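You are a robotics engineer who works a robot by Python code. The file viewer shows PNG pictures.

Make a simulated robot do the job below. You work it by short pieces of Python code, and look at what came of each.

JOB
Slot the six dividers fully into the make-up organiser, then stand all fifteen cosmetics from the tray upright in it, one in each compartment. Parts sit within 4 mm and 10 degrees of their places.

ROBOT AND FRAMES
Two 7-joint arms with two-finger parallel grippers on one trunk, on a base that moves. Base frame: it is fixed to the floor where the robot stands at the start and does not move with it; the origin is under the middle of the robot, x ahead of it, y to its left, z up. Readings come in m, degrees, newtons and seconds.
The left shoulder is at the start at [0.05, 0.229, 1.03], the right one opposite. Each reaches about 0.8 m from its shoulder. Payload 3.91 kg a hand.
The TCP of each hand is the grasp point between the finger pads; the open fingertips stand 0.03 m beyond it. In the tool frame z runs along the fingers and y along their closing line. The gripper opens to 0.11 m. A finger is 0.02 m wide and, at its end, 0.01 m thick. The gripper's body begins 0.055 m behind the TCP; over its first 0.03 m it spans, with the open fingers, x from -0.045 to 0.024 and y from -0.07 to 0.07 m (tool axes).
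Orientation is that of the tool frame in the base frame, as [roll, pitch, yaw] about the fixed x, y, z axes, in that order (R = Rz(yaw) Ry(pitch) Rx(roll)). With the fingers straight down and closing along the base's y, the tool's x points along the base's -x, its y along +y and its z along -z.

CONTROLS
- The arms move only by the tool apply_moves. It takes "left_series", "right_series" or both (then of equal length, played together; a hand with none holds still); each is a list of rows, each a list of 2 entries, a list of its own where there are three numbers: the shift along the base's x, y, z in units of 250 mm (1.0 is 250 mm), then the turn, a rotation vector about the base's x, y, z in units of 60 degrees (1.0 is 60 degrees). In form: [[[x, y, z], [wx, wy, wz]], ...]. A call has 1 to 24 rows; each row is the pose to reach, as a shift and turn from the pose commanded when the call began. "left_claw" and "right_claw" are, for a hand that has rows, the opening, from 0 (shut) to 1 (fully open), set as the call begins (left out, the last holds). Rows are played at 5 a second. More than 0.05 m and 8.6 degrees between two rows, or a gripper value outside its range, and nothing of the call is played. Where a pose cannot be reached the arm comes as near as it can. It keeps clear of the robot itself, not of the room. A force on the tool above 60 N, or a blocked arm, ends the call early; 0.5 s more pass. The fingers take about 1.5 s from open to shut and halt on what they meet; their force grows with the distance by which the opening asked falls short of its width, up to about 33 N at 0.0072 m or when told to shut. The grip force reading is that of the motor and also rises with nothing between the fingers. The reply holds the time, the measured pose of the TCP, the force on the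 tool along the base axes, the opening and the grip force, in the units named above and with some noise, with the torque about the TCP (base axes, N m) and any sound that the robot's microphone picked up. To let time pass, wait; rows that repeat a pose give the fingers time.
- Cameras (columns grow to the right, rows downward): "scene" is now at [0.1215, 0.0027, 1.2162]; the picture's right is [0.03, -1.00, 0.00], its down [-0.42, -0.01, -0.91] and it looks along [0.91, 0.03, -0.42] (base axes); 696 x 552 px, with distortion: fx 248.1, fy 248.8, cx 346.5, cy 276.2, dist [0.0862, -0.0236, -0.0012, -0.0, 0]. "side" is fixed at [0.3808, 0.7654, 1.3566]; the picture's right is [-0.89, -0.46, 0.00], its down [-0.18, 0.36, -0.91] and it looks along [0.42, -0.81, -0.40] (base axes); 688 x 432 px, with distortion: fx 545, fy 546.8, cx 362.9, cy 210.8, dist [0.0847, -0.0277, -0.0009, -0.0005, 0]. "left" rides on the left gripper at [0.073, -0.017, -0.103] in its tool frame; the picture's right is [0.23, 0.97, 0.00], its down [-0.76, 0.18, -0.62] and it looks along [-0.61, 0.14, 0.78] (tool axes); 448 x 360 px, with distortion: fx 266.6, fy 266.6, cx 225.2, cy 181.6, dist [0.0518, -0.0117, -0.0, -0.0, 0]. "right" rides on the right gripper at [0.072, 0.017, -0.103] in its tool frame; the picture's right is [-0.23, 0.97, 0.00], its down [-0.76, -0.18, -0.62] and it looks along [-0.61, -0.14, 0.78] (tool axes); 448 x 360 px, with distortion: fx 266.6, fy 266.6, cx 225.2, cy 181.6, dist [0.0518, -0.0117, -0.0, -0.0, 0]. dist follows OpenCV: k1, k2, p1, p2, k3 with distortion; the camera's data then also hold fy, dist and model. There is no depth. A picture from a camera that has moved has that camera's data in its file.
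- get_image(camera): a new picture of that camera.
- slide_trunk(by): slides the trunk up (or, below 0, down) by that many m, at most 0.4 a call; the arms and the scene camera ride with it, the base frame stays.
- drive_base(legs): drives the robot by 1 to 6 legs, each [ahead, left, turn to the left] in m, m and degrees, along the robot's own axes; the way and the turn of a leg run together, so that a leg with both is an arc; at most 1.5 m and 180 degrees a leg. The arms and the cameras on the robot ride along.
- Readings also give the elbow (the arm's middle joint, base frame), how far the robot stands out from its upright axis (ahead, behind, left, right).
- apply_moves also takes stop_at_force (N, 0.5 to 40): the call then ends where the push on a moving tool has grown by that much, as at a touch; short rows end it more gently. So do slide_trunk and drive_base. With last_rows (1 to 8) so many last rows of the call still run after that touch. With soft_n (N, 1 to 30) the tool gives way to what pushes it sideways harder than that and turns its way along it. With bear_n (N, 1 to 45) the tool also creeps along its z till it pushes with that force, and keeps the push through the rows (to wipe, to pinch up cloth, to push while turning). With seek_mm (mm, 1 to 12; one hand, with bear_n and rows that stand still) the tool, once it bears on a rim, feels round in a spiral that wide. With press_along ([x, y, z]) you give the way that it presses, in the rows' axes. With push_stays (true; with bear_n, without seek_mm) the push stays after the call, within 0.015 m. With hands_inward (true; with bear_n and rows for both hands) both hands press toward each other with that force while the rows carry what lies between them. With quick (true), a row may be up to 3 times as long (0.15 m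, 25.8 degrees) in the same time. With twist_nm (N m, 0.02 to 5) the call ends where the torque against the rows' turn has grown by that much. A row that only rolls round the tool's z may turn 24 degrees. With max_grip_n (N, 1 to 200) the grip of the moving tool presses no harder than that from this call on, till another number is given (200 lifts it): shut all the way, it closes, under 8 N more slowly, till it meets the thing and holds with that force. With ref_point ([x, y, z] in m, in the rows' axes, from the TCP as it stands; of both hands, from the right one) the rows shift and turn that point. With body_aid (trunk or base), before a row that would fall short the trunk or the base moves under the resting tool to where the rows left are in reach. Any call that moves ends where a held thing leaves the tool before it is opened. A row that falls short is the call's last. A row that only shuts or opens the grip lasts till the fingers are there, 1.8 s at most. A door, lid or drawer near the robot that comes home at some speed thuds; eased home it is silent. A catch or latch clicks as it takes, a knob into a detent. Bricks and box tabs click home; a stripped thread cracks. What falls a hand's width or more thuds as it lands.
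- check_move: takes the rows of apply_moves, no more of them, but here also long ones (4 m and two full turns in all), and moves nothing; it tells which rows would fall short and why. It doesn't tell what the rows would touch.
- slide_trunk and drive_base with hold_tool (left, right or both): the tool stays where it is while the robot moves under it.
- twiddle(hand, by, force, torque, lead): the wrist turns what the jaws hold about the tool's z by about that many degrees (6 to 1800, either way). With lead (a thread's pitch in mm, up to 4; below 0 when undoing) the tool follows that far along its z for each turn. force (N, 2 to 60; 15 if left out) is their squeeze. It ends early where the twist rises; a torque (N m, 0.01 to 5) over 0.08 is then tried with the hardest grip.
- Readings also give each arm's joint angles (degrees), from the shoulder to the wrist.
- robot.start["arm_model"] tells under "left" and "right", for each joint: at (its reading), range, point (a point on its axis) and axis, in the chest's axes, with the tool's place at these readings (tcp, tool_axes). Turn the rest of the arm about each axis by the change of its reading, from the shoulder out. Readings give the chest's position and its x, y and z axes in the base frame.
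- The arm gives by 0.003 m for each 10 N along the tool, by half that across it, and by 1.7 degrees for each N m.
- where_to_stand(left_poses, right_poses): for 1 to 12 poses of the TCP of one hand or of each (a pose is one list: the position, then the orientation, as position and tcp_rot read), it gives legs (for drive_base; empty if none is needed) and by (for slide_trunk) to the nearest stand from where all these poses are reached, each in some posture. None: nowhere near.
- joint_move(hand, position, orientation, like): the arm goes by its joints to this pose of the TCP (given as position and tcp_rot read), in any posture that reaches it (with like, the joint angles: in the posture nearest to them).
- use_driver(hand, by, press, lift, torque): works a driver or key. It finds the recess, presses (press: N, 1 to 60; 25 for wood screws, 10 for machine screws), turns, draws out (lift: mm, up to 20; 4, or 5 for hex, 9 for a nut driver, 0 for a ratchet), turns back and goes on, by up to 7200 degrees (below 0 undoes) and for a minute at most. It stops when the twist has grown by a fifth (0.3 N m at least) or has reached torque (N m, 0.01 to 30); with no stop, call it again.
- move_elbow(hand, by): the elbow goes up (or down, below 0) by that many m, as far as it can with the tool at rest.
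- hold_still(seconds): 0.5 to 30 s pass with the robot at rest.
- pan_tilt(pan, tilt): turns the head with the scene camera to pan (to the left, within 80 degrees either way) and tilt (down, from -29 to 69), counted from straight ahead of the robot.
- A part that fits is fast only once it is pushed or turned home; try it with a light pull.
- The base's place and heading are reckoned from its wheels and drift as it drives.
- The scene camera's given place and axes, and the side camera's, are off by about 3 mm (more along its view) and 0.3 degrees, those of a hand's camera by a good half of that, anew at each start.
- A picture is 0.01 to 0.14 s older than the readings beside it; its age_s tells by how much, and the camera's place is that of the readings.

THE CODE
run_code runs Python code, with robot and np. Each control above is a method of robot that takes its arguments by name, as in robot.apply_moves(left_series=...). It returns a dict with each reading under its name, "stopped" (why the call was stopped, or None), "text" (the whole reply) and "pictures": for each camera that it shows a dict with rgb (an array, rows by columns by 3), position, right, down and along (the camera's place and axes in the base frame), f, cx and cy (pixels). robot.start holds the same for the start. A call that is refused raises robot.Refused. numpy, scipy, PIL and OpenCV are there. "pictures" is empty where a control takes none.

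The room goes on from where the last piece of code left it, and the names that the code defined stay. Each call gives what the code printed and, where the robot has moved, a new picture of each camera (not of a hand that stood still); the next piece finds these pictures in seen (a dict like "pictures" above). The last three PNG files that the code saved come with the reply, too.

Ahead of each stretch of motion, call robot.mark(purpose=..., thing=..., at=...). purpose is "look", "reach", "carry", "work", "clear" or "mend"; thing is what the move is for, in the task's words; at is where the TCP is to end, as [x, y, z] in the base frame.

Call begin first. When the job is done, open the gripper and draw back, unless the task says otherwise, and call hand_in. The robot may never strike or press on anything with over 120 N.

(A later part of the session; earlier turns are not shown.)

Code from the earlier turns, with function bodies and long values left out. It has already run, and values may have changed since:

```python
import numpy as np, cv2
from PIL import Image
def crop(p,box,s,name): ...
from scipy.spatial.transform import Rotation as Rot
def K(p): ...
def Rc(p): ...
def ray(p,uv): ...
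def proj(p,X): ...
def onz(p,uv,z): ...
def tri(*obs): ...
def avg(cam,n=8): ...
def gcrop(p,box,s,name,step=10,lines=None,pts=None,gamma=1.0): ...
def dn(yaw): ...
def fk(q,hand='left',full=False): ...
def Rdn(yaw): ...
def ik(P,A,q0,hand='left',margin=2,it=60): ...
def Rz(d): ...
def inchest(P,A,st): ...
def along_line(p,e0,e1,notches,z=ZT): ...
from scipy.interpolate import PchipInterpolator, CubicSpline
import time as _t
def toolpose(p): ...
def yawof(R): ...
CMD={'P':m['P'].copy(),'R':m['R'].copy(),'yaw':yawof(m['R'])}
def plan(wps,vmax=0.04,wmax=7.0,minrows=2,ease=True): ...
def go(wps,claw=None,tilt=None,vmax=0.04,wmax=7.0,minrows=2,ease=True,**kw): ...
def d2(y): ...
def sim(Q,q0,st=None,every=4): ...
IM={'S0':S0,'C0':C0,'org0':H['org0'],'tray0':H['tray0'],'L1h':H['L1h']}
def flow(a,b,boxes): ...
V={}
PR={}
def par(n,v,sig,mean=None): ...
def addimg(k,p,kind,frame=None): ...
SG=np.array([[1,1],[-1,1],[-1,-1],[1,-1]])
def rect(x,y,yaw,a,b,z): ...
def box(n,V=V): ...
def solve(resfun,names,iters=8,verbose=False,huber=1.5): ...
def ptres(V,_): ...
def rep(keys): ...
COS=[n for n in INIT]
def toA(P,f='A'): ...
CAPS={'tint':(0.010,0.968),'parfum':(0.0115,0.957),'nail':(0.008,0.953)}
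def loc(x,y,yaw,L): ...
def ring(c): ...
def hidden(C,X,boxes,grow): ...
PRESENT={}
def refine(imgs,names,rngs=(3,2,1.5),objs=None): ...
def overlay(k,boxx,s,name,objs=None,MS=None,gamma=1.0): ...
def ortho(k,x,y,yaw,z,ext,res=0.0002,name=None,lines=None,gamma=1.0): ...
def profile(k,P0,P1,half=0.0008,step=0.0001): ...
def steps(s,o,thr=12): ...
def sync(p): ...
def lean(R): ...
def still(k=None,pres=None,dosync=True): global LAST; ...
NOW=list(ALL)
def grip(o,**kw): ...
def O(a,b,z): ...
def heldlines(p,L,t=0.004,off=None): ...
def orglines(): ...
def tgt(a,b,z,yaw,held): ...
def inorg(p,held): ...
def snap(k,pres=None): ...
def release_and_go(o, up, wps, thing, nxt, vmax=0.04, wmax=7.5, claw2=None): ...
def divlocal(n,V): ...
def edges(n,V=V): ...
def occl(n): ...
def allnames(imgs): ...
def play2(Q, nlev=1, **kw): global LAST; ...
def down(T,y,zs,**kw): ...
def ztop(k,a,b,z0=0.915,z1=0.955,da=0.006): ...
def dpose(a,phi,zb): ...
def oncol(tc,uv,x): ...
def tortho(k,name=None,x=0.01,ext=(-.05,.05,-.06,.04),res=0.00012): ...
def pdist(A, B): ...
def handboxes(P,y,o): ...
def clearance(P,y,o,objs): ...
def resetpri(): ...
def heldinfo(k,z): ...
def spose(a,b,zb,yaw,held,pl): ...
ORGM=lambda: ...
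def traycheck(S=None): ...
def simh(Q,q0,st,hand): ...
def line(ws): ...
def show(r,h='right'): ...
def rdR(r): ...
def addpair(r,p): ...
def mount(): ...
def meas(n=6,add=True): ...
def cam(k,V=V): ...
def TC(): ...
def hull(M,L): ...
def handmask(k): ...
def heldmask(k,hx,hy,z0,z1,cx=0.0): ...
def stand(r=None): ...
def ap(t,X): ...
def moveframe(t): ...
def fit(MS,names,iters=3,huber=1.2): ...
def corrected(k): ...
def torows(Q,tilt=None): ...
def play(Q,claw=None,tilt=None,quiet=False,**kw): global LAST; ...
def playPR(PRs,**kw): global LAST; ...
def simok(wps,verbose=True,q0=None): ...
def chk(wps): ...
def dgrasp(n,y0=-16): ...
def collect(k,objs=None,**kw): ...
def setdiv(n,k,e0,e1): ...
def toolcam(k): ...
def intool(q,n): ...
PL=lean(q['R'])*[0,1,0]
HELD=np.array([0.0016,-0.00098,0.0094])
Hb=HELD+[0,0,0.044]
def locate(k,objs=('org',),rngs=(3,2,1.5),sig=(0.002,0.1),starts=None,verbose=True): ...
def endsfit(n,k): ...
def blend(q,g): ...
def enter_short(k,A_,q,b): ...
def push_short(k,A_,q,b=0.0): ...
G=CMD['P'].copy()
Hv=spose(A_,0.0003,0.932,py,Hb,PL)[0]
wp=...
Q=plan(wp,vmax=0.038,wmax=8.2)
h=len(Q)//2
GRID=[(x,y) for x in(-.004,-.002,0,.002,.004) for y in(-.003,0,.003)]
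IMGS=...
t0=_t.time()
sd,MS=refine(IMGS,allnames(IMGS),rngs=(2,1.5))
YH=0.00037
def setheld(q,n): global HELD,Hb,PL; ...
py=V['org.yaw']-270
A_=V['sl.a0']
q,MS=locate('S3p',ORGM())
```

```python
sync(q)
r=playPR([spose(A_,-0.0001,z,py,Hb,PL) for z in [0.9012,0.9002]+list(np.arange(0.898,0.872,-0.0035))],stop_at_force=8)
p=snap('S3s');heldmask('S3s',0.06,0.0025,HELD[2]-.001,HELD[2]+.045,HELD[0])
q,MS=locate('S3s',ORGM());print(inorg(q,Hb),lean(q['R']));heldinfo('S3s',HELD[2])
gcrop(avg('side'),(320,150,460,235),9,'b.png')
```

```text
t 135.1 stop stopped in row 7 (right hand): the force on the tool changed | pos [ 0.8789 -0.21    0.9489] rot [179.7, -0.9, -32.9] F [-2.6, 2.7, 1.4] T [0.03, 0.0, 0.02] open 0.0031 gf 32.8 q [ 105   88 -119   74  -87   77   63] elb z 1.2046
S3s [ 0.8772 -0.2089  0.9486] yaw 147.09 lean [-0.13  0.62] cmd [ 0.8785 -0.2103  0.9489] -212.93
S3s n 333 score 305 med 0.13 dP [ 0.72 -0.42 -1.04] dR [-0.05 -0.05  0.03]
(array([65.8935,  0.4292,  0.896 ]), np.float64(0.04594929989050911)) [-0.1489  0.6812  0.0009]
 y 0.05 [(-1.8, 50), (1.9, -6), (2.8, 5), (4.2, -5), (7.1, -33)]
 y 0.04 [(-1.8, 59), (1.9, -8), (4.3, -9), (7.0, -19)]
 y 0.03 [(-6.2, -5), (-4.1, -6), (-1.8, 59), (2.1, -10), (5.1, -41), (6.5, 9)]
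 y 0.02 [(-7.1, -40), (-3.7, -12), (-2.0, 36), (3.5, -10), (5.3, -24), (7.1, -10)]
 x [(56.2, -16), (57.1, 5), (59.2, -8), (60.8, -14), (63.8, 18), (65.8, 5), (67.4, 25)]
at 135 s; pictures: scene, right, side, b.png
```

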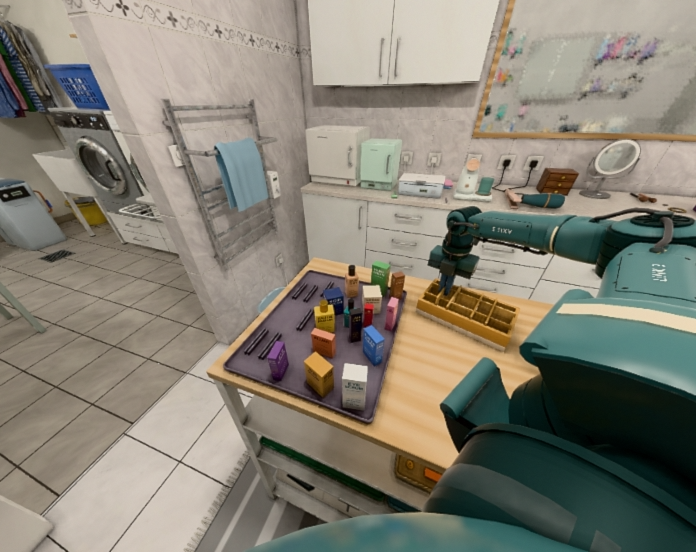

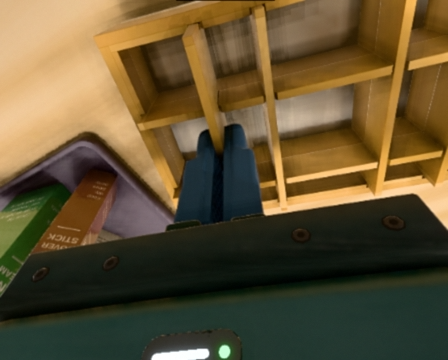

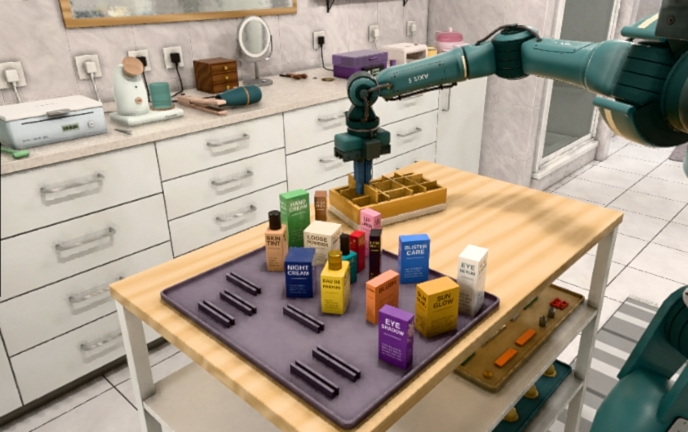

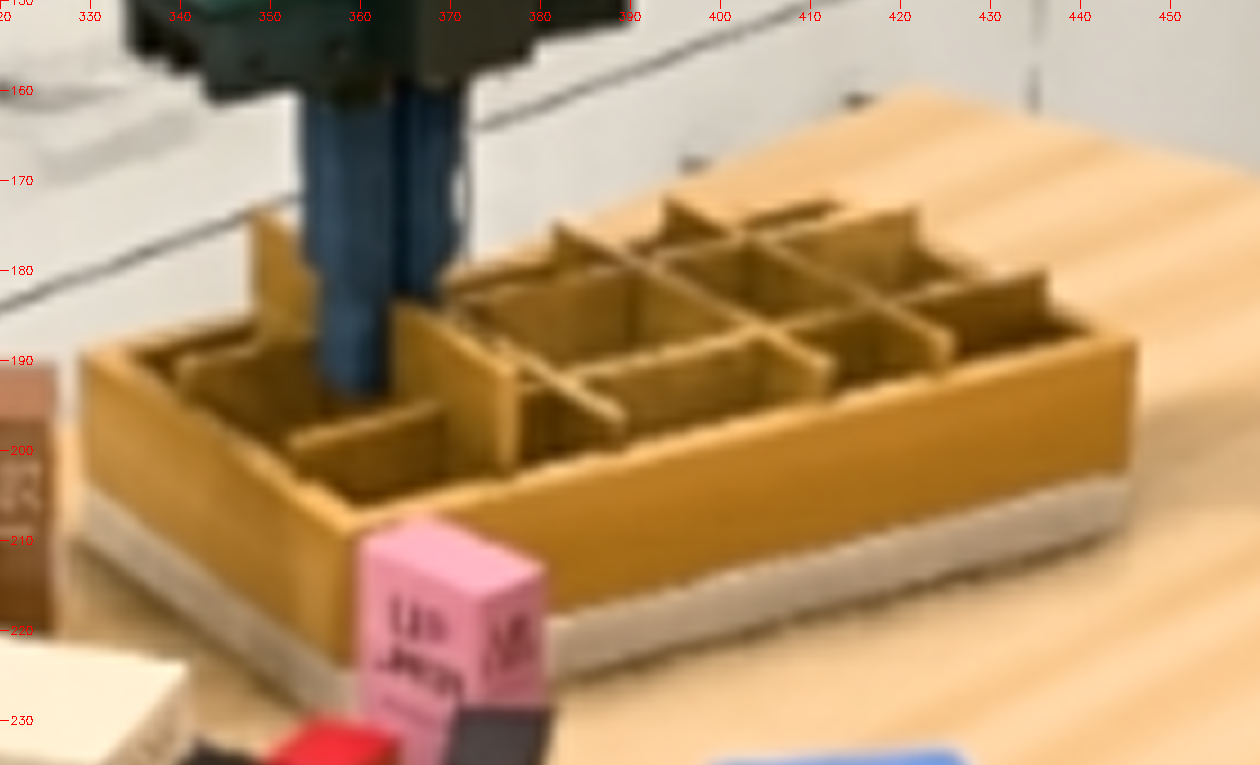

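```python
CMD['P'][2]=q['P'][2]
r=playPR([spose(A_,0.0011,z,py,Hb,PL) for z in [0.8968,0.8964]+list(np.arange(0.894,0.872,-0.0035))],stop_at_force=9)
p=snap('S3t');heldmask('S3t',0.06,0.0025,HELD[2]-.001,HELD[2]+.045,HELD[0])
q,MS=locate('S3t',ORGM());print(inorg(q,Hb),lean(q['R']));heldinfo('S3t',HELD[2])
gcrop(avg('side'),(320,150,460,235),9,'b.png')
```

```text
t 137.6 stop stopped in row 9 (right hand): the force on the tool changed | pos [ 0.8759 -0.2102  0.9307] rot [-180.0, -0.5, -32.9] F [0.0, 1.1, 1.0] T [0.03, 0.0, -0.03] open 0.0031 gf 32.8 q [ 102   88 -120   74  -85   73   63] elb z 1.2032
S3t [ 0.8769 -0.2084  0.9303] yaw 147.21 lean [0.1  0.42] cmd [ 0.8775 -0.2097  0.9307] -212.93
S3t n 269 score 240 med 0.15 dP [ 0.42 -1.26 -1.03] dR [ 0.06  0.07 -0.09]
(array([65.5442,  1.0678,  0.8777]), np.float64(0.05165201037556244)) [ 0.1092  0.3319 -0.0003]
 y 0.05 [(-5.5, -6), (-4.0, -9), (-2.9, -6), (-1.7, 46), (2.1, -13), (4.8, -8), (6.7, -33)]
 y 0.04 [(-1.8, 75), (2.1, -13), (5.0, -13), (7.0, -34)]
 y 0.03 [(-4.3, -6), (-1.8, 56), (2.3, -41), (4.8, -10)]
 y 0.02 [(-7.3, -26), (-3.3, -44), (-1.8, 64), (2.3, -34), (4.0, 32), (5.2, -15)]
 x [(56.5, -16), (57.3, 7), (59.9, -40), (60.7, -35), (62.0, 53), (64.4, 13), (66.8, 24)]
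at 138 s; pictures: scene, right, side, b.png
```

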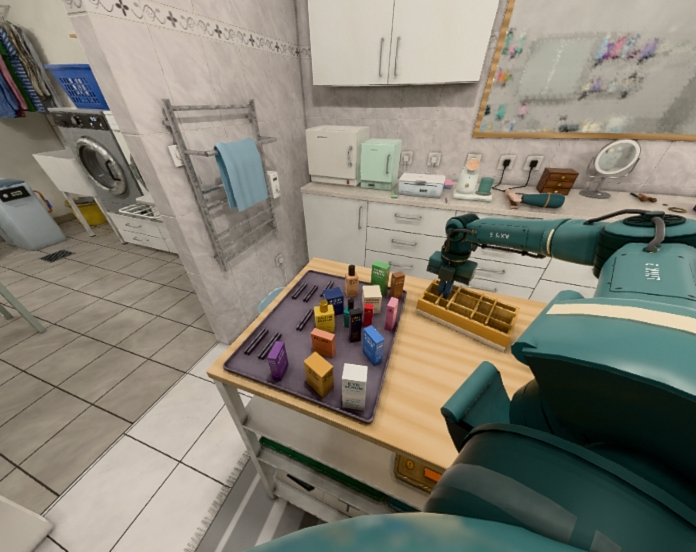

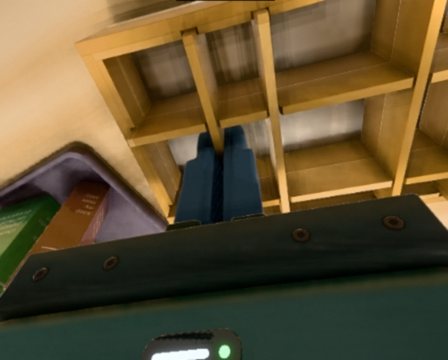

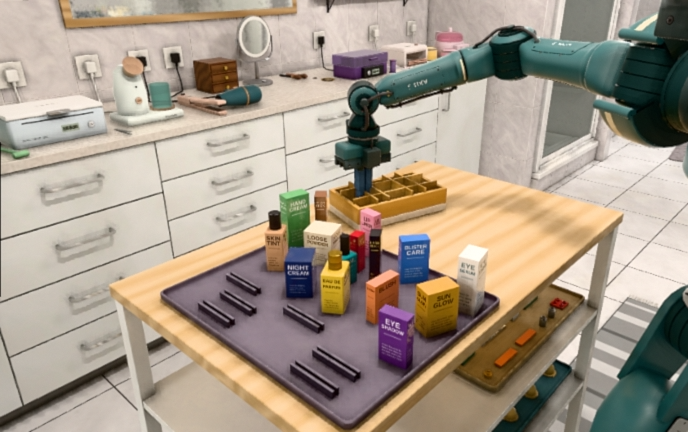

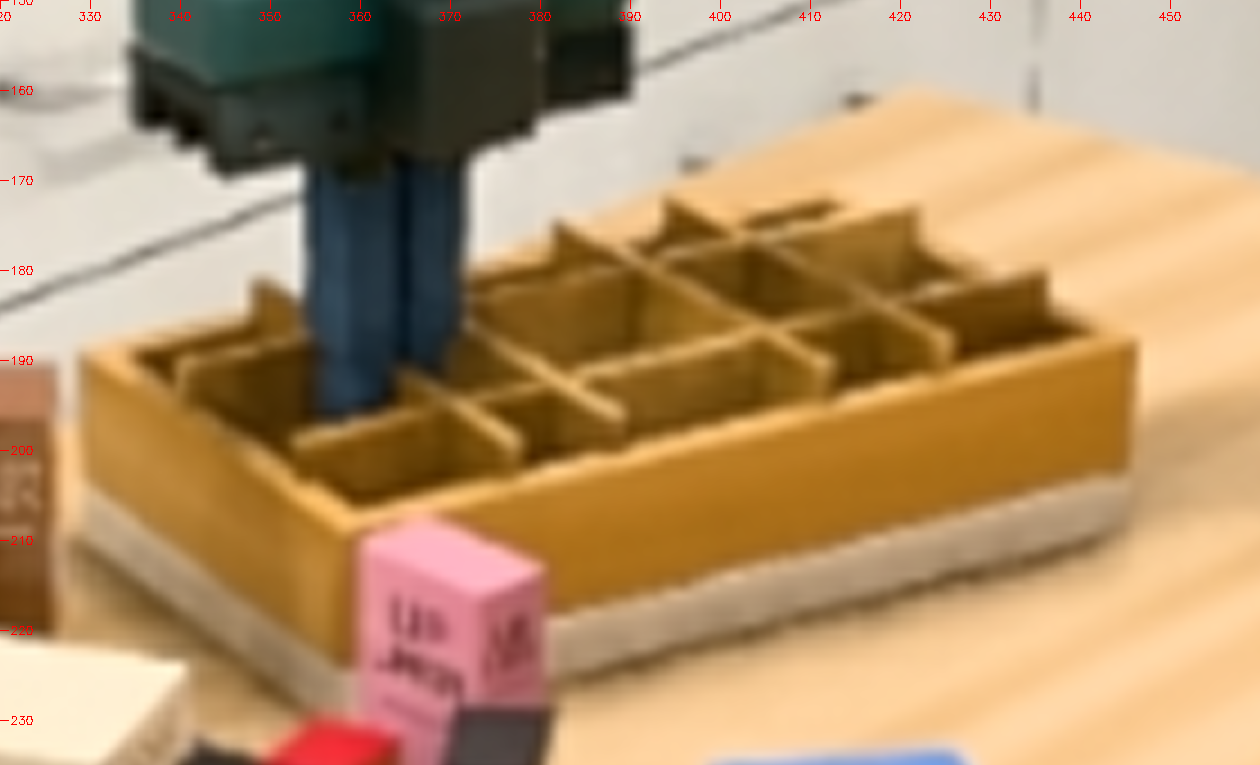

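```python
par('S3@.c',0.0655,.0006);NOW.append('S3@');QLAST=q
for n,obs,(k,rp) in[('tint',[('S0',(274.3,212.3)),('R0',(95.5,166.5)),('C1',(351,266.3))],('S0',6.3)),('parfum',[('S0',(334.8,253)),('R0',(152.8,122.5)),('S2h',(118.5,128)),('tray0',(266.3,195.5))],('S2h',16.3)),('nail',[('S0',(344.5,235)),('R0',(114,110)),('S2h',(74.5,181)),('tray1',(238.3,82)),('tray0',(261,133))],('tray1',9.2))]:
    X,res=tri(*[(cam(a),b) for a,b in obs]);c=cam(k);rad=rp*((X-c['position'])@c['along'])/c['f'];print(n,X,box(n)[:2],'r',rad,res)
    CAPS[n]=(float(rad),float(X[2]))
print(CAPS)
S=avg('side',8)
Image.fromarray(np.hstack([gcrop(S,(255,200,300,280),9,None),gcrop(IM['R0'],(80,125,130,180),720/55,None)[:720]])).save('a.png')
overlay('S1g',(280,80,448,250),6,'b.png',objs=['tint'])
```

```text
tint [0.9119 0.061  0.9727] [0.9138170675452582, 0.05834173807232934] r 0.01091607698224844 [array([ 0.3, -0.2]), array([-0.5,  0.8]), array([-0.2,  0.6])]
parfum [0.7601 0.1227 0.9588] [0.7604038223825873, 0.1215201340624204] r 0.011124509088720312 [array([-0.6,  0.1]), array([-0.3, -1. ]), array([0.8, 1.1]), array([0.3, 0.9])]
nail [0.7799 0.0529 0.9523] [0.7807324109875776, 0.05287583571834487] r 0.007534510019165383 [array([-0.1,  1. ]), array([-0.4, -0.1]), array([-1. ,  1.3]), array([-0.2, -0.2]), array([0. , 0.8])]
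{'tint': (0.01091607698224844, 0.9726636456311354), 'parfum': (0.011124509088720312, 0.9587718971473744), 'nail': (0.007534510019165383, 0.9523320475108541)}
at 138 s; pictures: a.png, b.png
```

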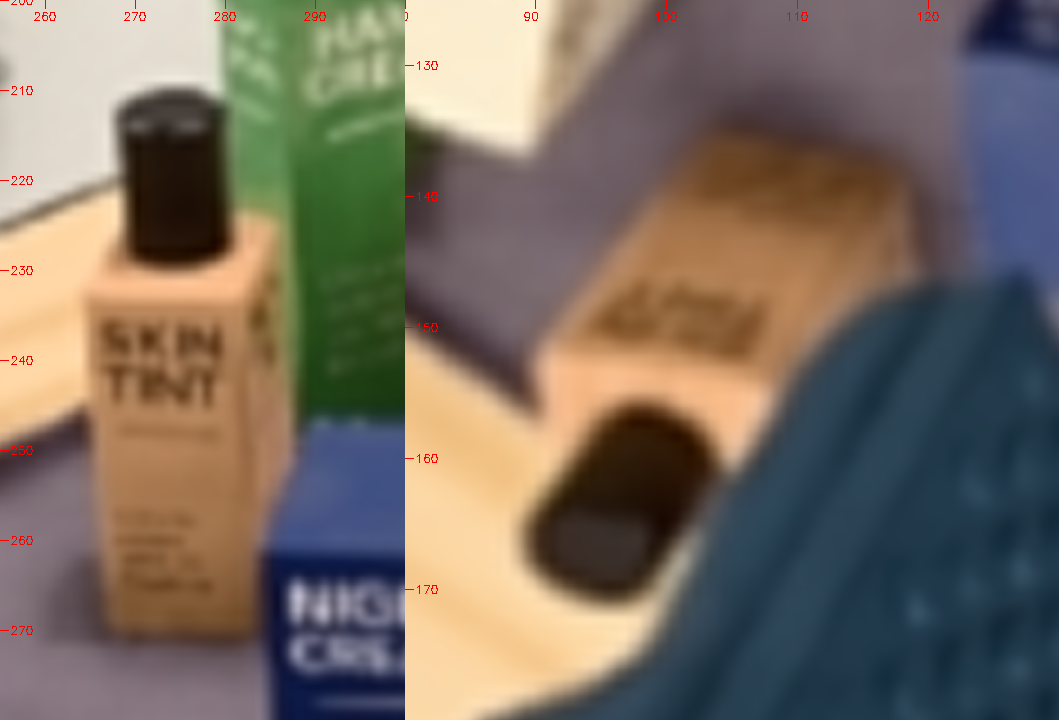

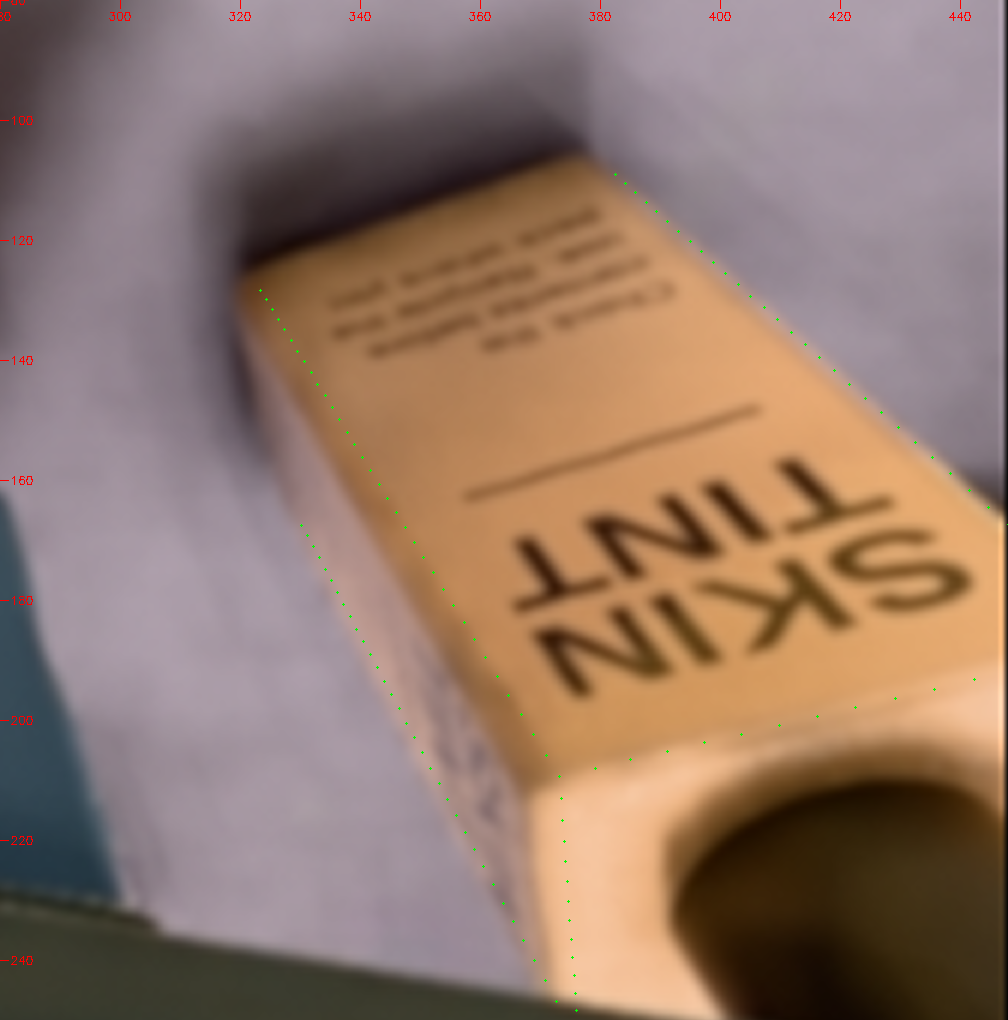

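```python
import itertools, functools
GRIDN=[['tint','brown','sun','nail','serum'],['parfum','blister','powder','hand','night'],['pink','red','blush','black','shadow']]
CW=[.036,.023,.054,.028,.044];RW=[.032,.049,.019]
CELL={n:(i,j) for i,row in enumerate(GRIDN) for j,n in enumerate(row)}
def cellc(n):
    i,j=CELL[n];ha=V['org.a']/2-V['org.w'];hb=V['org.b']/2-V['org.w'];t=.002
    A=[ha+t,V['S3@.c'],V['S4@.c'],V['S2@.c'],V['S1@.c'],-ha-t];B=[-hb-t,V['L1@.c'],V['L2@.c'],hb+t]
    return (A[j]+A[j+1])/2,(B[i]+B[i+1])/2,A[j]-A[j+1]-2*t,B[i+1]-B[i]-2*t
# make each box's own a axis the one that goes along the organiser's length
V['tint.a']=0.0355;V['tint.x']-=0.0008;V['tint.y']+=0.0015;V['tint.yaw']=-68.5
for n,(i,j) in CELL.items():
    a,b=V[n+'.a'],V[n+'.b']
    if abs(a-CW[j])+abs(b-RW[i])>abs(b-CW[j])+abs(a-RW[i]): V[n+'.a'],V[n+'.b']=b,a;V[n+'.yaw']+=90
    par(n+'.yaw',(V[n+'.yaw']+90)%180-90,10);PR[n+'.a']=(CW[j]-.0001,.0003);PR[n+'.b']=(RW[i]-.0001,.0003)
    print(n,np.round(np.array(box(n)[3:5])*1000,1),np.round(np.array(cellc(n))*1000,1))
ZTRAY=0.8655;V['ztray']=0.8665;DZ=V['org.zf']-ZTRAY
def shapes(n,placed):
    b=box(n);x,y,yaw=b[:3];z=b[5];dz=0
    if placed: c=cellc(n);x,y=O(c[0],c[1],0)[:2];yaw=V['org.yaw'];dz=DZ
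    o=[(rect(x,y,yaw,b[3],b[4],0)[:,:2],z+dz)]
    if n in CAPS: an=np.arange(8)*np.pi/4;o.append((np.c_[x+CAPS[n][0]*1.05*np.cos(an),y+CAPS[n][0]*1.05*np.sin(an)],CAPS[n][1]+dz))
    return o
def gopt(n,d,cap):
    w=2*CAPS[n][0] if cap else (V[n+'.a'] if d=='a' else V[n+'.b']);top=CAPS[n][1] if cap else V[n+'.z'];return w,top
@functools.lru_cache(None)
def pair(n,d,cap,dep,m,placed):
    w,top=gopt(n,d,cap);z=top-dep+0.03
    if placed: c=cellc(n);P=O(c[0],c[1],z+DZ);y=V['org.yaw'];o=w+.005
    else: P=np.array([V[n+'.x'],V[n+'.y'],z]);y=V[n+'.yaw'];o=w+.012
    if d=='a': y+=90
    return min([pdist(A,B) for A,za in handboxes(P,y,o)[:5] for B,zb in shapes(m,placed) if zb>za-0.004]+[1])
def options(n):
    out=[]
    for d in'ab':
        cap=n=='nail';w,top=gopt(n,d,cap);mx=min(.022,top+DZ-0.9228-.003)
        for dep in(.022,.019,.016,.013,.011):
            if dep<=mx+.0015: out.append((d,cap,round(min(dep,mx),4)))
    return out
def bestopt(n,done):
    best=None
    for d,cap,dep in options(n):
        cp=min([pair(n,d,cap,dep,m,True) for m in done]+[1]);ck=min([pair(n,d,cap,dep,m,False) for m in COS if m not in done and m!=n]+[1])
        if cp<.002 or ck<.003: continue
        w=gopt(n,d,cap)[0];turn=abs((V['org.yaw']-V[n+'.yaw']+90)%180-90)
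        cost=((0.021-min(dep,.021))/.004)**2+(max(0,.008-ck)/.003)**2+(max(0,.004-cp)/.002)**2
        if best is None or cost<best[0]: best=(cost,d,cap,dep,cp,ck)
    return best
beam=[(0,())]
for step in range(15):
    nx={}
    for c,seq in beam:
        done=[s[0] for s in seq]
        for n in COS:
            if n in done: continue
            b=bestopt(n,done)
            if b is None: continue
            key=frozenset(done+[n]);cc=c+b[0]
            if key not in nx or cc<nx[key][0]: nx[key]=(cc,seq+((n,)+b,))
    def fut(item):
        done=[s[0] for s in item[1]];t=item[0]
        for n in COS:
            if n not in done:
                ok=[((0.021-min(dep,.021))/.004)**2 for d,cap,dep in options(n) if min([pair(n,d,cap,dep,m,True) for m in done]+[1])>=.002]
                t+=min(ok) if ok else 1e3
        return t
    beam=sorted(nx.values(),key=fut)[:40]
print(beam[0][0])
for s in beam[0][1]: print(s[0],s[2],s[3],s[4],'place clr %.1f pick clr %.1f'%(s[5]*1000,s[6]*1000),'yaw %.0f'%V[s[0]+'.yaw'])
```

```text
tint [35.5 31.8] [ 86.6 -40.   38.1  33.9]
brown [22.9 31.1] [ 51.1 -40.   24.8  33.9]
sun [53.8 32.1] [  6.6 -40.   56.1  33.9]
nail [28.3 31.6] [-40.7 -40.   30.6  33.9]
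serum [44.2 32.4] [-82.8 -40.   45.6  33.9]
parfum [35.8 48.9] [86.6  6.5 38.1 51. ]
blister [22.8 49. ] [51.1  6.5 24.8 51. ]
powder [54.8 49.7] [ 6.6  6.5 56.1 51. ]
hand [27.8 48.7] [-40.7   6.5  30.6  51. ]
night [44.  48.4] [-82.8   6.5  45.6  51. ]
pink [36.1 19. ] [86.6 46.5 38.1 20.9]
red [22.8 19.1] [51.1 46.5 24.8 20.9]
blush [53.6 19.2] [ 6.6 46.5 56.1 20.9]
black [27.7 18.5] [-40.7  46.5  30.6  20.9]
shadow [43.6 18.9] [-82.8  46.5  45.6  20.9]
Traceback (most recent call last):
  File "code81", line 68, in <module>
    print(beam[0][0])
          ~~~~^^^
IndexError: list index out of range
at 138 s; pictures: none, as the robot has not moved
```

```python
for n in CELL:
    for d,cap,dep in options(n):
        if dep in(.019,.013) and n not in('powder',): continue
        pk=[(m,round(pair(n,d,cap,dep,m,False)*1000)) for m in COS if m!=n and pair(n,d,cap,dep,m,False)<.005]
        pl=[(m,round(pair(n,d,cap,dep,m,True)*1000)) for m in COS if m!=n and pair(n,d,cap,dep,m,True)<.002]
        print('%8s'%n,d,dep,'pick',pk,'| place',pl)
```

```text
tint a 0.022 pick [] | place [('brown', -11)]
    tint a 0.016 pick [] | place [('brown', -11)]
    tint a 0.011 pick [] | place [('brown', -11)]
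    tint b 0.022 pick [] | place [('parfum', -7)]
    tint b 0.016 pick [] | place [('parfum', -7)]
    tint b 0.011 pick [] | place [('parfum', -7)]
   brown a 0.022 pick [('hand', 1)] | place [('tint', -7), ('sun', -7)]
   brown a 0.016 pick [('hand', 1)] | place [('tint', -7), ('sun', -7)]
   brown a 0.011 pick [('hand', 5)] | place [('tint', -4)]
   brown b 0.022 pick [] | place [('blister', -7)]
   brown b 0.016 pick [] | place [('blister', -7)]
   brown b 0.011 pick [] | place [('blister', -7)]
     sun a 0.022 pick [] | place [('brown', -11), ('nail', -7)]
     sun a 0.016 pick [] | place [('brown', -11), ('nail', -7)]
     sun a 0.011 pick [] | place [('brown', -11), ('nail', 0)]
     sun b 0.022 pick [] | place [('powder', -7)]
     sun b 0.016 pick [] | place [('powder', -7)]
     sun b 0.011 pick [] | place [('powder', -7)]
    nail a 0.022 pick [] | place [('serum', -5), ('sun', 0)]
    nail a 0.016 pick [] | place [('serum', -1), ('sun', 0)]
    nail a 0.011 pick [] | place [('serum', -1), ('sun', 0)]
    nail b 0.022 pick [] | place [('hand', -2)]
    nail b 0.016 pick [] | place [('hand', -2)]
    nail b 0.011 pick [] | place [('hand', -2)]
   serum a 0.022 pick [] | place [('nail', -1)]
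   serum a 0.016 pick [] | place [('nail', -1)]
   serum a 0.011 pick [] | place [('nail', -1)]
   serum b 0.022 pick [] | place []
   serum b 0.016 pick [] | place []
   serum b 0.011 pick [] | place []
  parfum a 0.0187 pick [] | place [('blister', -11)]
  parfum a 0.016 pick [] | place [('blister', -11)]
  parfum a 0.011 pick [] | place [('blister', -7)]
  parfum b 0.0187 pick [] | place [('pink', -11), ('tint', -7)]
  parfum b 0.016 pick [] | place [('pink', -11), ('tint', -7)]
  parfum b 0.011 pick [] | place [('pink', -11), ('tint', -7)]
 blister a 0.022 pick [] | place [('powder', -7), ('parfum', -7)]
 blister a 0.016 pick [] | place [('powder', -7), ('parfum', -7)]
 blister a 0.011 pick [] | place [('parfum', -7)]
 blister b 0.022 pick [] | place [('brown', -11), ('red', -7)]
 blister b 0.016 pick [] | place [('brown', -11), ('red', -7)]
 blister b 0.011 pick [] | place [('brown', -7), ('red', -7)]
  powder a 0.0146 pick [] | place [('hand', -11), ('blister', -11)]
  powder a 0.013 pick [] | place [('hand', -11), ('blister', -11)]
  powder a 0.011 pick [] | place [('hand', -11), ('blister', -11)]
  powder b 0.0146 pick [] | place [('sun', -7), ('blush', -7)]
  powder b 0.013 pick [] | place [('sun', -7), ('blush', -7)]
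  powder b 0.011 pick [] | place [('sun', -7), ('blush', -7)]
    hand a 0.022 pick [] | place []
    hand a 0.016 pick [] | place []
    hand a 0.011 pick [] | place []
    hand b 0.022 pick [('brown', -2)] | place [('black', -7), ('nail', 1)]
    hand b 0.016 pick [('brown', -2)] | place [('black', -7), ('nail', 1)]
    hand b 0.011 pick [('brown', -2)] | place [('black', -7)]
   night a 0.0187 pick [] | place [('hand', -11)]
   night a 0.016 pick [] | place [('hand', -11)]
   night a 0.011 pick [] | place [('hand', -11)]
   night b 0.0187 pick [] | place [('serum', -11), ('shadow', -11)]
   night b 0.016 pick [] | place [('serum', -11), ('shadow', -11)]
   night b 0.011 pick [] | place [('serum', -11), ('shadow', -7)]
    pink a 0.022 pick [] | place [('red', -7)]
    pink a 0.016 pick [] | place [('red', -7)]
    pink a 0.011 pick [] | place []
    pink b 0.022 pick [] | place [('parfum', -7)]
    pink b 0.016 pick [] | place [('parfum', -7)]
    pink b 0.011 pick [] | place []
     red a 0.022 pick [('nail', 2)] | place [('pink', -11), ('blush', -7)]
     red a 0.016 pick [('nail', 2)] | place [('pink', -11), ('blush', -7)]
     red a 0.011 pick [] | place [('pink', -11), ('blush', -7)]
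     red b 0.022 pick [] | place [('blister', -11)]
     red b 0.016 pick [] | place [('blister', -7)]
     red b 0.011 pick [] | place [('blister', -7)]
   blush a 0.016 pick [] | place [('red', -7), ('black', -10)]
   blush a 0.011 pick [] | place [('red', -7), ('black', -10)]
   blush b 0.016 pick [] | place [('powder', -7)]
   blush b 0.011 pick [] | place [('powder', -7)]
   black a 0.022 pick [] | place [('shadow', -7)]
   black a 0.016 pick [] | place []
   black a 0.011 pick [] | place []
   black b 0.022 pick [] | place [('hand', -11)]
   black b 0.016 pick [] | place [('hand', -7)]
   black b 0.011 pick [] | place [('hand', -7)]
  shadow a 0.022 pick [] | place [('black', -11)]
  shadow a 0.016 pick [] | place [('black', -11)]
  shadow a 0.011 pick [] | place [('black', -11)]
  shadow b 0.022 pick [] | place [('night', -7)]
  shadow b 0.016 pick [] | place [('night', -7)]
  shadow b 0.011 pick [] | place [('night', -7)]
at 138 s; pictures: none, as the robot has not moved
```

```python
def options(n):
    out=[]
    for d in'ab':
        for cap in([True] if n=='nail' else [False,True] if n in CAPS else [False]):
            w,top=gopt(n,d,cap);mx=min(.022,top+DZ-0.9228-.003)
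            for dep in(.022,.019,.017,.0155,.0135,.012):
                if dep<=mx+.0015: out.append((d,cap,round(min(dep,mx),4)))
    return sorted(set(out))
@functools.lru_cache(None)
def bestopt2(n,done):
    best=None
    for d,cap,dep in options(n):
        cp=min([pair(n,d,cap,dep,m,True) for m in done]+[1]);ck=min([pair(n,d,cap,dep,m,False) for m in COS if m not in done and m!=n]+[1])
        if cp<.002 or ck<.003: continue
        cost=((0.021-min(dep,.021))/.004)**2+(max(0,.008-ck)/.003)**2+(max(0,.004-cp)/.002)**2+({'tint':2,'parfum':3}.get(n,0) if cap else 0)
        if best is None or cost<best[0]: best=(cost,d,cap,dep,cp,ck)
    return best
@functools.lru_cache(None)
def fut(done):
    t=0
    for n in COS:
        if n not in done:
            ok=[((0.021-min(dep,.021))/.004)**2 for d,cap,dep in options(n) if min([pair(n,d,cap,dep,m,True) for m in done]+[1])>=.002]
            t+=min(ok) if ok else 1e3
    return t
options=functools.lru_cache(None)(options)
# search backwards: take items out of the full organiser
t0=_t.time();beam=[(0,frozenset(COS),())]
for step in range(15):
    nx={}
    for c,S_,seq in beam:
        for n in S_:
            rest=S_-{n};b=bestopt2(n,rest)
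            if b is None: continue
            if rest not in nx or c+b[0]<nx[rest][0]: nx[rest]=(c+b[0],rest,((n,)+b,)+seq)
    beam=sorted(nx.values(),key=lambda x:x[0])[:400]
print(beam[0][0],_t.time()-t0)
for s in beam[0][2]: print(s[0],s[2],s[3],s[4],'place clr %.1f pick clr %.1f'%(s[5]*1000,s[6]*1000),'yaw %.0f'%V[s[0]+'.yaw'])
```

```text
10.616250000000003 6.209783315658569
powder a False 0.0146 place clr 1000.0 pick clr 19.2 yaw 7
blush a False 0.0166 place clr 4.6 pick clr 31.5 yaw 72
night a False 0.0187 place clr 27.0 pick clr 9.0 yaw 23
red b False 0.022 place clr 6.5 pick clr 12.2 yaw 84
pink b False 0.022 place clr 13.6 pick clr 63.0 yaw -21
shadow a False 0.022 place clr 5.3 pick clr 55.7 yaw -6
sun a False 0.022 place clr 11.1 pick clr 10.0 yaw 53
brown b False 0.022 place clr 7.1 pick clr 8.3 yaw 26
blister a False 0.0135 place clr 19.9 pick clr 44.1 yaw -54
tint b False 0.022 place clr 13.5 pick clr 52.1 yaw -68
parfum b True 0.022 place clr 6.3 pick clr 34.2 yaw 16
nail b True 0.022 place clr 9.4 pick clr 19.6 yaw -14
black b False 0.022 place clr 9.8 pick clr 116.8 yaw -71
hand a False 0.022 place clr 20.2 pick clr 317.2 yaw -28
serum b False 0.022 place clr 17.7 pick clr 1000.0 yaw 87
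at 138 s; pictures: none, as the robot has not moved
```

```python
ORDER=[('powder','a',False,.0146,-263),('blush','a',False,.0165,-198),('night','a',False,.0185,-247),('red','b',False,.021,-96),('shadow','a',False,.021,-96),('sun','a',False,.021,-37),
 ('brown','b',False,.021,-154),('blister','a',False,.0138,-144),('parfum','b',False,.0185,-164),('pink','b',False,.015,-201),('tint','b',True,.021,-68),('nail','b',True,.021,-194),('black','b',False,.021,-71),('hand','a',False,.021,-118),('serum','b',False,.021,-93)]
done=[]
for n,d,cap,dep,y0 in ORDER:
    print('%8s'%n,'place %.1f'%(1000*min([pair(n,d,cap,dep,m,True) for m in done]+[1])),'pick %.1f'%(1000*min([pair(n,d,cap,dep,m,False) for m in COS if m not in done and m!=n]+[1])));done.append(n)
PLACED=[];HD={}
_edges2=edges;_occl1=occl;_cam0=cam
def heldR(V=V): return Rot.from_euler('yz',[V['held.p'],V['held.yaw']],degrees=True).as_matrix()
def heldpts(L,V=V): return np.array(L)@heldR(V).T+[V['held.x'],V['held.y'],V['held.z']]
def edges(n,V=V):
    if n=='held':
        t=np.c_[SG*[HD['dx']/2,HD['dy']/2],np.zeros(4)];b=t+[0,0,HD['h']];t=heldpts(t,V);b=heldpts(b,V)
        return np.concatenate([ring(t),np.stack([t,b],1),ring(b)])
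    return _edges2(n,V)
def occl(n):
    if n=='held':
        c=heldpts([0,0,HD['h']/2]);o=[[c[0],c[1],V['held.yaw'],HD['dx']-.001,HD['dy']-.001,V['held.z']+.0003,V['held.z']+HD['h']-.0003]]
        if HD['cap']: o.append([V['held.x'],V['held.y'],0,2.4*HD['cap'][0],2.4*HD['cap'][0],V['held.z']-HD['cap'][1]-.002,V['held.z']-.0012])
        return o
    return _occl1(n)
def cam(k,V=V):
    if k.endswith('#'): return dict(TC(),rgb=IM[k]['rgb'])
    return _cam0(k,V)
def fitheld(k,rngs=(3,2,1.5)):
    kk=k+'#';p=IM[k];IM[kk]=dict(rgb=p['rgb'],kind='hand',open=p['open'],he='none',frame=None,f=p['f']);PRESENT[kk]=['held']
    names=['held.'+a for a in('x','y','z','p','yaw')];best=None
    for dx in(0,-.0012,.0012):
        for a in names: V[a]=PR[a][0]
        V['held.x']+=dx
        for rg in rngs:
            MS=collect(kk,['held'],rng=rg);sd,res=fit(MS,names,iters=2)
        sc=np.sum(np.exp(-0.5*(res/0.8)**2))
        if best is None or sc>best[0]: best=(sc,[V[a] for a in names],MS,res)
    V.update(zip(names,best[1]));idx=best[2][kk,'held'][0]
    print('held n',len(best[3]),'score %.0f'%best[0],'xyz',np.round(np.array(best[1][:3])*1000,2),'pitch,yaw',np.round(best[1][3:],2),'prior',np.round([PR[a][0]*1000 for a in names[:3]],2),round(PR['held.p'][0],2),'edges',np.bincount(idx,minlength=12))
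    return best[2]
def maskheld(k):
    M=np.zeros((360,448),np.uint8);hull(M,edges('held').reshape(-1,3))
    if HD['cap']: hull(M,heldpts([(x,y,z) for x in(-.012,.012) for y in(-.012,.012) for z in(0,-HD['cap'][1])]))
    IM[k]['mask']=M
def obstacles(skip=()):
    o=[]
    for n in NOW:
        if n in COS and n not in skip: o+=shapes(n,False)
    o.append((rect(*box('org')[:5],0)[:,:2],V['dv.zo']));return o
def sweep(Q,o,skip=(),item=None,zfree=None):
    obs=obstacles(skip);worst=(1,None)
    for i,w in enumerate(Q):
        B=handboxes(w[:3],w[3],o)
        if item: B.append((rect(w[0],w[1],w[3],item[0],item[1],0)[:,:2],w[2]-item[2]))
        for A,za in B:
            for P_,zb in obs:
                if zb>za-0.003 and np.linalg.norm(P_.mean(0)-w[:2])<0.25:
                    d=pdist(A,P_)
                    if d<worst[0]: worst=(round(float(d),4),i)
    return worst
def arc(P0,y0,P1,y1,low,skip=(),rad=0.06):
    obs=obstacles(skip)
    def top(X,r_): return max([z for P_,z in obs if pdist(rect(X[0],X[1],0,.002,.002,0)[:,:2],P_)<r_]+[0.88])
    z1=max(P0[2]+0.03,top(P0,rad)+low+0.008);z2=max(P1[2]+0.035,top(P1,rad)+low+0.010)
    zc=max(top(P0+(P1-P0)*t,rad) for t in np.linspace(0,1,9))+low+0.015;zc=max(zc,z1+.012,z2+.012)
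    f=lambda t,z:(np.r_[(P0+(P1-P0)*t)[:2],z],y0+(y1-y0)*t)
    return [f(0,z1),f(.22,zc),f(.78,zc),f(1,z2),f(1,P1[2])]
def dense(wps):
    return plan(wps,vmax=0.006,wmax=3,ease=False)
def grasp_of(n,d,cap,dep,y0):
    w,top=gopt(n,d,cap);y=V[n+'.yaw']+(90 if d=='a' else 0);y=(y-y0+90)%180-90+y0
    return np.array([V[n+'.x'],V[n+'.y'],top-dep+0.03]),y,w
def reach(i,rel_open,last):
    n,d,cap,dep,y0=ORDER[i];G,gy,w=grasp_of(n,d,cap,dep,y0);o=w+0.014
    G=G-Rdn(gy)@[0,YH,0];P=CMD['P'].copy();y=CMD['yaw']
    wp=arc(P,y,G,gy,0.03);cl=sweep(dense(wp)[8:],o,skip=[last]);print('path clearance',cl,'top z %.3f'%wp[1][0][2])
    assert cl[0]>0.002 and simok(wp)
    robot.mark(purpose='clear',thing=NAMES[last],at=wp[0][0].tolist())
    r=play(np.vstack([np.r_[P,y],plan([(P+[0,0,0.03],y)],vmax=0.018,ease=False)]),claw=rel_open,quiet=True)
    assert not r['stopped']
    robot.mark(purpose='reach',thing=NAMES[n],at=G.tolist())
    wp=[w_ for w_ in wp if np.linalg.norm(w_[0]-CMD['P'])>0.003]
    r=go(wp,claw=o,vmax=0.036,wmax=7.8)
    return look_grasp(i)
def look_grasp(i,tag='g'):
    n,d,cap,dep,y0=ORDER[i];k=n+tag;p=snap(k)
    near=[m for m in NOW if m in COS and m not in PLACED]
    q,MS=locate(k,near,verbose=False)
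    names=['%s_c%d'%(k,j) for j in range(6)]+[n+'.'+a for a in('x','y','yaw')]
    for a,s in zip(('x','y','yaw'),(.0008,.0008,1.0)): PR[n+'.'+a]=(V[n+'.'+a],s)
    for rg in(2,1.5): MS=collect(k,near,rng=rg);sd,res=fit(MS,names,iters=2)
    q=corrected(k);X=q['R'].T@(np.array([V[n+'.x'],V[n+'.y'],V[n+'.z']])-q['P']);dy=(V[n+'.yaw']+(90 if d=='a' else 0)-yawof(q['R'])+90)%180-90
    print(n,'in tool',np.round(X*1000,2),'yaw off %.2f'%dy,'lean',np.round(lean(q['R'])[:2],2),'n',len(res),'own',len(MS.get((k,n),[[]])[0]),'dP',np.round((q['P']-p['P'])*1000,1))
    overlay(k,(60,0,400,240),3.6,'a.png',MS=MS)
    HD.update(q=q,X=X,dyaw=dy);return q
NAMES=dict(S3='fourth short divider',powder='loose powder',blush='blush',night='night cream',red='lipstick',shadow='eye shadow',sun='sun glow',brown='cover stick',blister='blister care',parfum='eau de parfum',pink='lip liner',tint='skin tint',nail='nail polish',black='lash mascara',hand='hand cream',serum='eye serum')
sync(QLAST)
G,gy,w=grasp_of(*ORDER[0]);wp=arc(CMD['P'],CMD['yaw'],G,gy,0.03);print(wp,sweep(dense(wp)[8:],w+.014));simok(wp);chk(wp)
```

```text
powder place 1000.0 pick 19.2
   blush place 4.6 pick 31.5
   night place 27.0 pick 9.0
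     red place 6.5 pick 12.2
  shadow place 5.3 pick 55.7
     sun place 11.1 pick 10.0
   brown place 7.1 pick 8.3
 blister place 19.9 pick 44.1
  parfum place 13.5 pick 9.9
    pink place 6.0 pick 63.0
    tint place 11.1 pick 52.1
    nail place 9.4 pick 19.6
   black place 9.8 pick 116.8
    hand place 20.2 pick 317.2
   serum place 17.7 pick 1000.0
[(array([ 0.8773, -0.2097,  0.9608]), np.float64(-212.8785421589453)), (array([ 0.8726, -0.1642,  1.0166]), np.float64(-223.9815858431472)), (array([ 0.8607, -0.0486,  1.0166]), np.float64(-252.24387885747933)), (array([ 0.856 , -0.0031,  0.9786]), np.float64(-263.34692254168124)), (array([ 0.856 , -0.0031,  0.9434]), np.float64(-263.34692254168124))] (0.007, 45)
sim end [  98.   64. -116.   76.  -82.   73.  138.] err 0.0000 elbow z 1.21 margin [60. 59. 29. 64. 76. 27. 34.]
11 every row is in reach
at 138 s; pictures: scene, side
```

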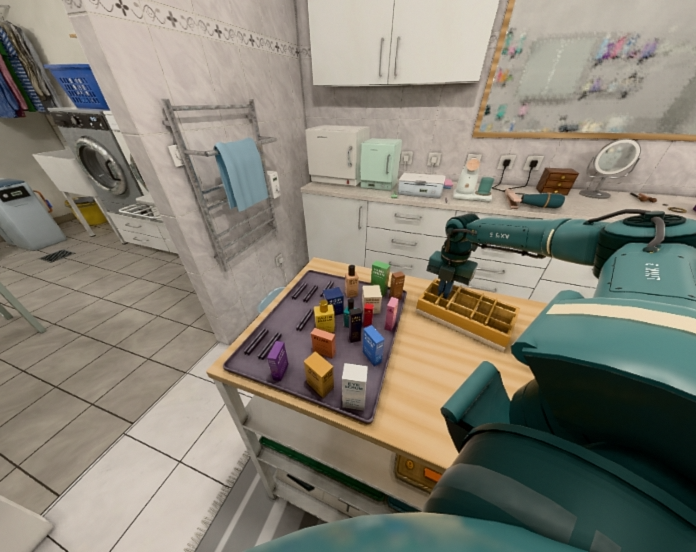

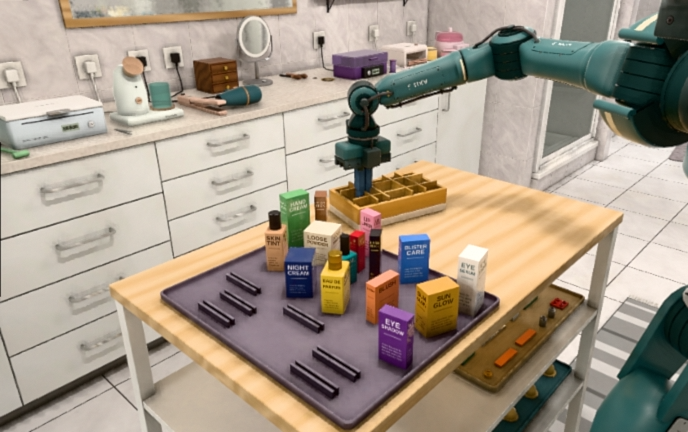

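```python
def plan2(wps,vmax=0.04,wmax=8.0,v0=0.014,v1=0.008,k=0.4):
    Q=np.array([np.r_[CMD['P'],CMD['yaw']]]+[np.r_[p_,y] for p_,y in wps],float)
    seg=np.maximum(np.linalg.norm(np.diff(Q[:,:3],axis=0),axis=1)/vmax,np.abs(np.diff(Q[:,3]))/wmax)+1e-6
    s=np.r_[0,np.cumsum(seg)];f=PchipInterpolator(s,Q);ss=np.linspace(0,s[-1],800);q_=f(ss)
    ds=np.linalg.norm(np.diff(q_[:,:3],axis=0),axis=1);L=np.cumsum(ds)
    v=np.minimum(vmax,np.minimum(v0+k*L,v1+k*(L[-1]-L)))
    c=np.r_[0,np.cumsum(np.maximum(ds/v,np.abs(np.diff(q_[:,3]))/wmax)+1e-9)];n=int(np.ceil(c[-1]))
    return f(np.interp(np.linspace(0,c[-1],n+1)[1:],c,ss))
def arc(P0,y0,P1,y1,low,skip=(),rad=0.07):
    obs=obstacles(skip)
    def top(X,r_): return max([z for P_,z in obs if pdist(rect(X[0],X[1],0,.002,.002,0)[:,:2],P_)<r_]+[0.88])
    z1=max(P0[2]+0.035,top(P0,rad*.8)+low+0.008);z2=max(P1[2]+0.04,top(P1,rad*.8)+low+0.012)
    zc=max(top(P0+(P1-P0)*t,rad) for t in np.linspace(0,1,9))+low+0.018;zc=max(zc,z1+.014,z2+.014)
    f=lambda t,z:(np.r_[(P0+(P1-P0)*t)[:2],z],y0+(y1-y0)*t)
    return [f(0,z1),f(.22,zc),f(.78,zc),f(1,z2),f(1,P1[2])]
def reach(i,rel_open,last):
    n,d,cap,dep,y0=ORDER[i];G,gy,w=grasp_of(n,d,cap,dep,y0);o=w+0.014
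    G=G-Rdn(gy)@[0,YH,0];P=CMD['P'].copy();y=CMD['yaw']
    wp=arc(P,y,G,gy,0.03);D=dense(wp);j=int(np.argmax(D[:,2]>=wp[0][0][2]));cl=sweep(D[j:],max(o,rel_open));cl2=sweep(D[j:],o);print('path clearance',cl,cl2,'top z %.3f'%wp[1][0][2])
    assert cl2[0]>0.002 and (cl[0]>0.002 or D[cl[1]+j,2]<wp[3][0][2]) and simok(wp)
    robot.mark(purpose='clear',thing=NAMES[last],at=wp[0][0].tolist())
    r=play(np.vstack([np.r_[P,y],plan2(wp[:1],v0=0.01,v1=0.03)]),claw=rel_open,quiet=True)
    assert not r['stopped']
    robot.mark(purpose='reach',thing=NAMES[n],at=G.tolist())
    r=play(plan2(wp[1:],v0=0.025),claw=o)
    return look_grasp(i)
q=reach(0,0.018,'S3')
```

```text
path clearance (0.0066, 48) (0.0066, 48) top z 1.021
sim end [  98.   64. -115.   76.  -82.   73.  138.] err 0.0000 elbow z 1.21 margin [59. 58. 30. 64. 75. 26. 34.]
t 141.6 stop  | pos [ 0.8557 -0.0034  0.9438] rot [-180.0, -0.4, -83.3] F [-0.1, 0.6, 0.2] T [0.03, -0.01, -0.01] open 0.0684 gf 0.0 q [  97   64 -115   76  -83   74  138] elb z 1.2162
powderg [ 0.8567 -0.0022  0.9444] yaw 96.73 lean [0.03 0.25] cmd [ 0.8563 -0.0031  0.9434] -263.35
powder in tool [ 0.42  1.72 15.8 ] yaw off 0.92 lean [-0.03  0.18] n 251 own 68 dP [ 0.9  0.1 -0.6]
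at 142 s; pictures: scene, right, side, a.png
```

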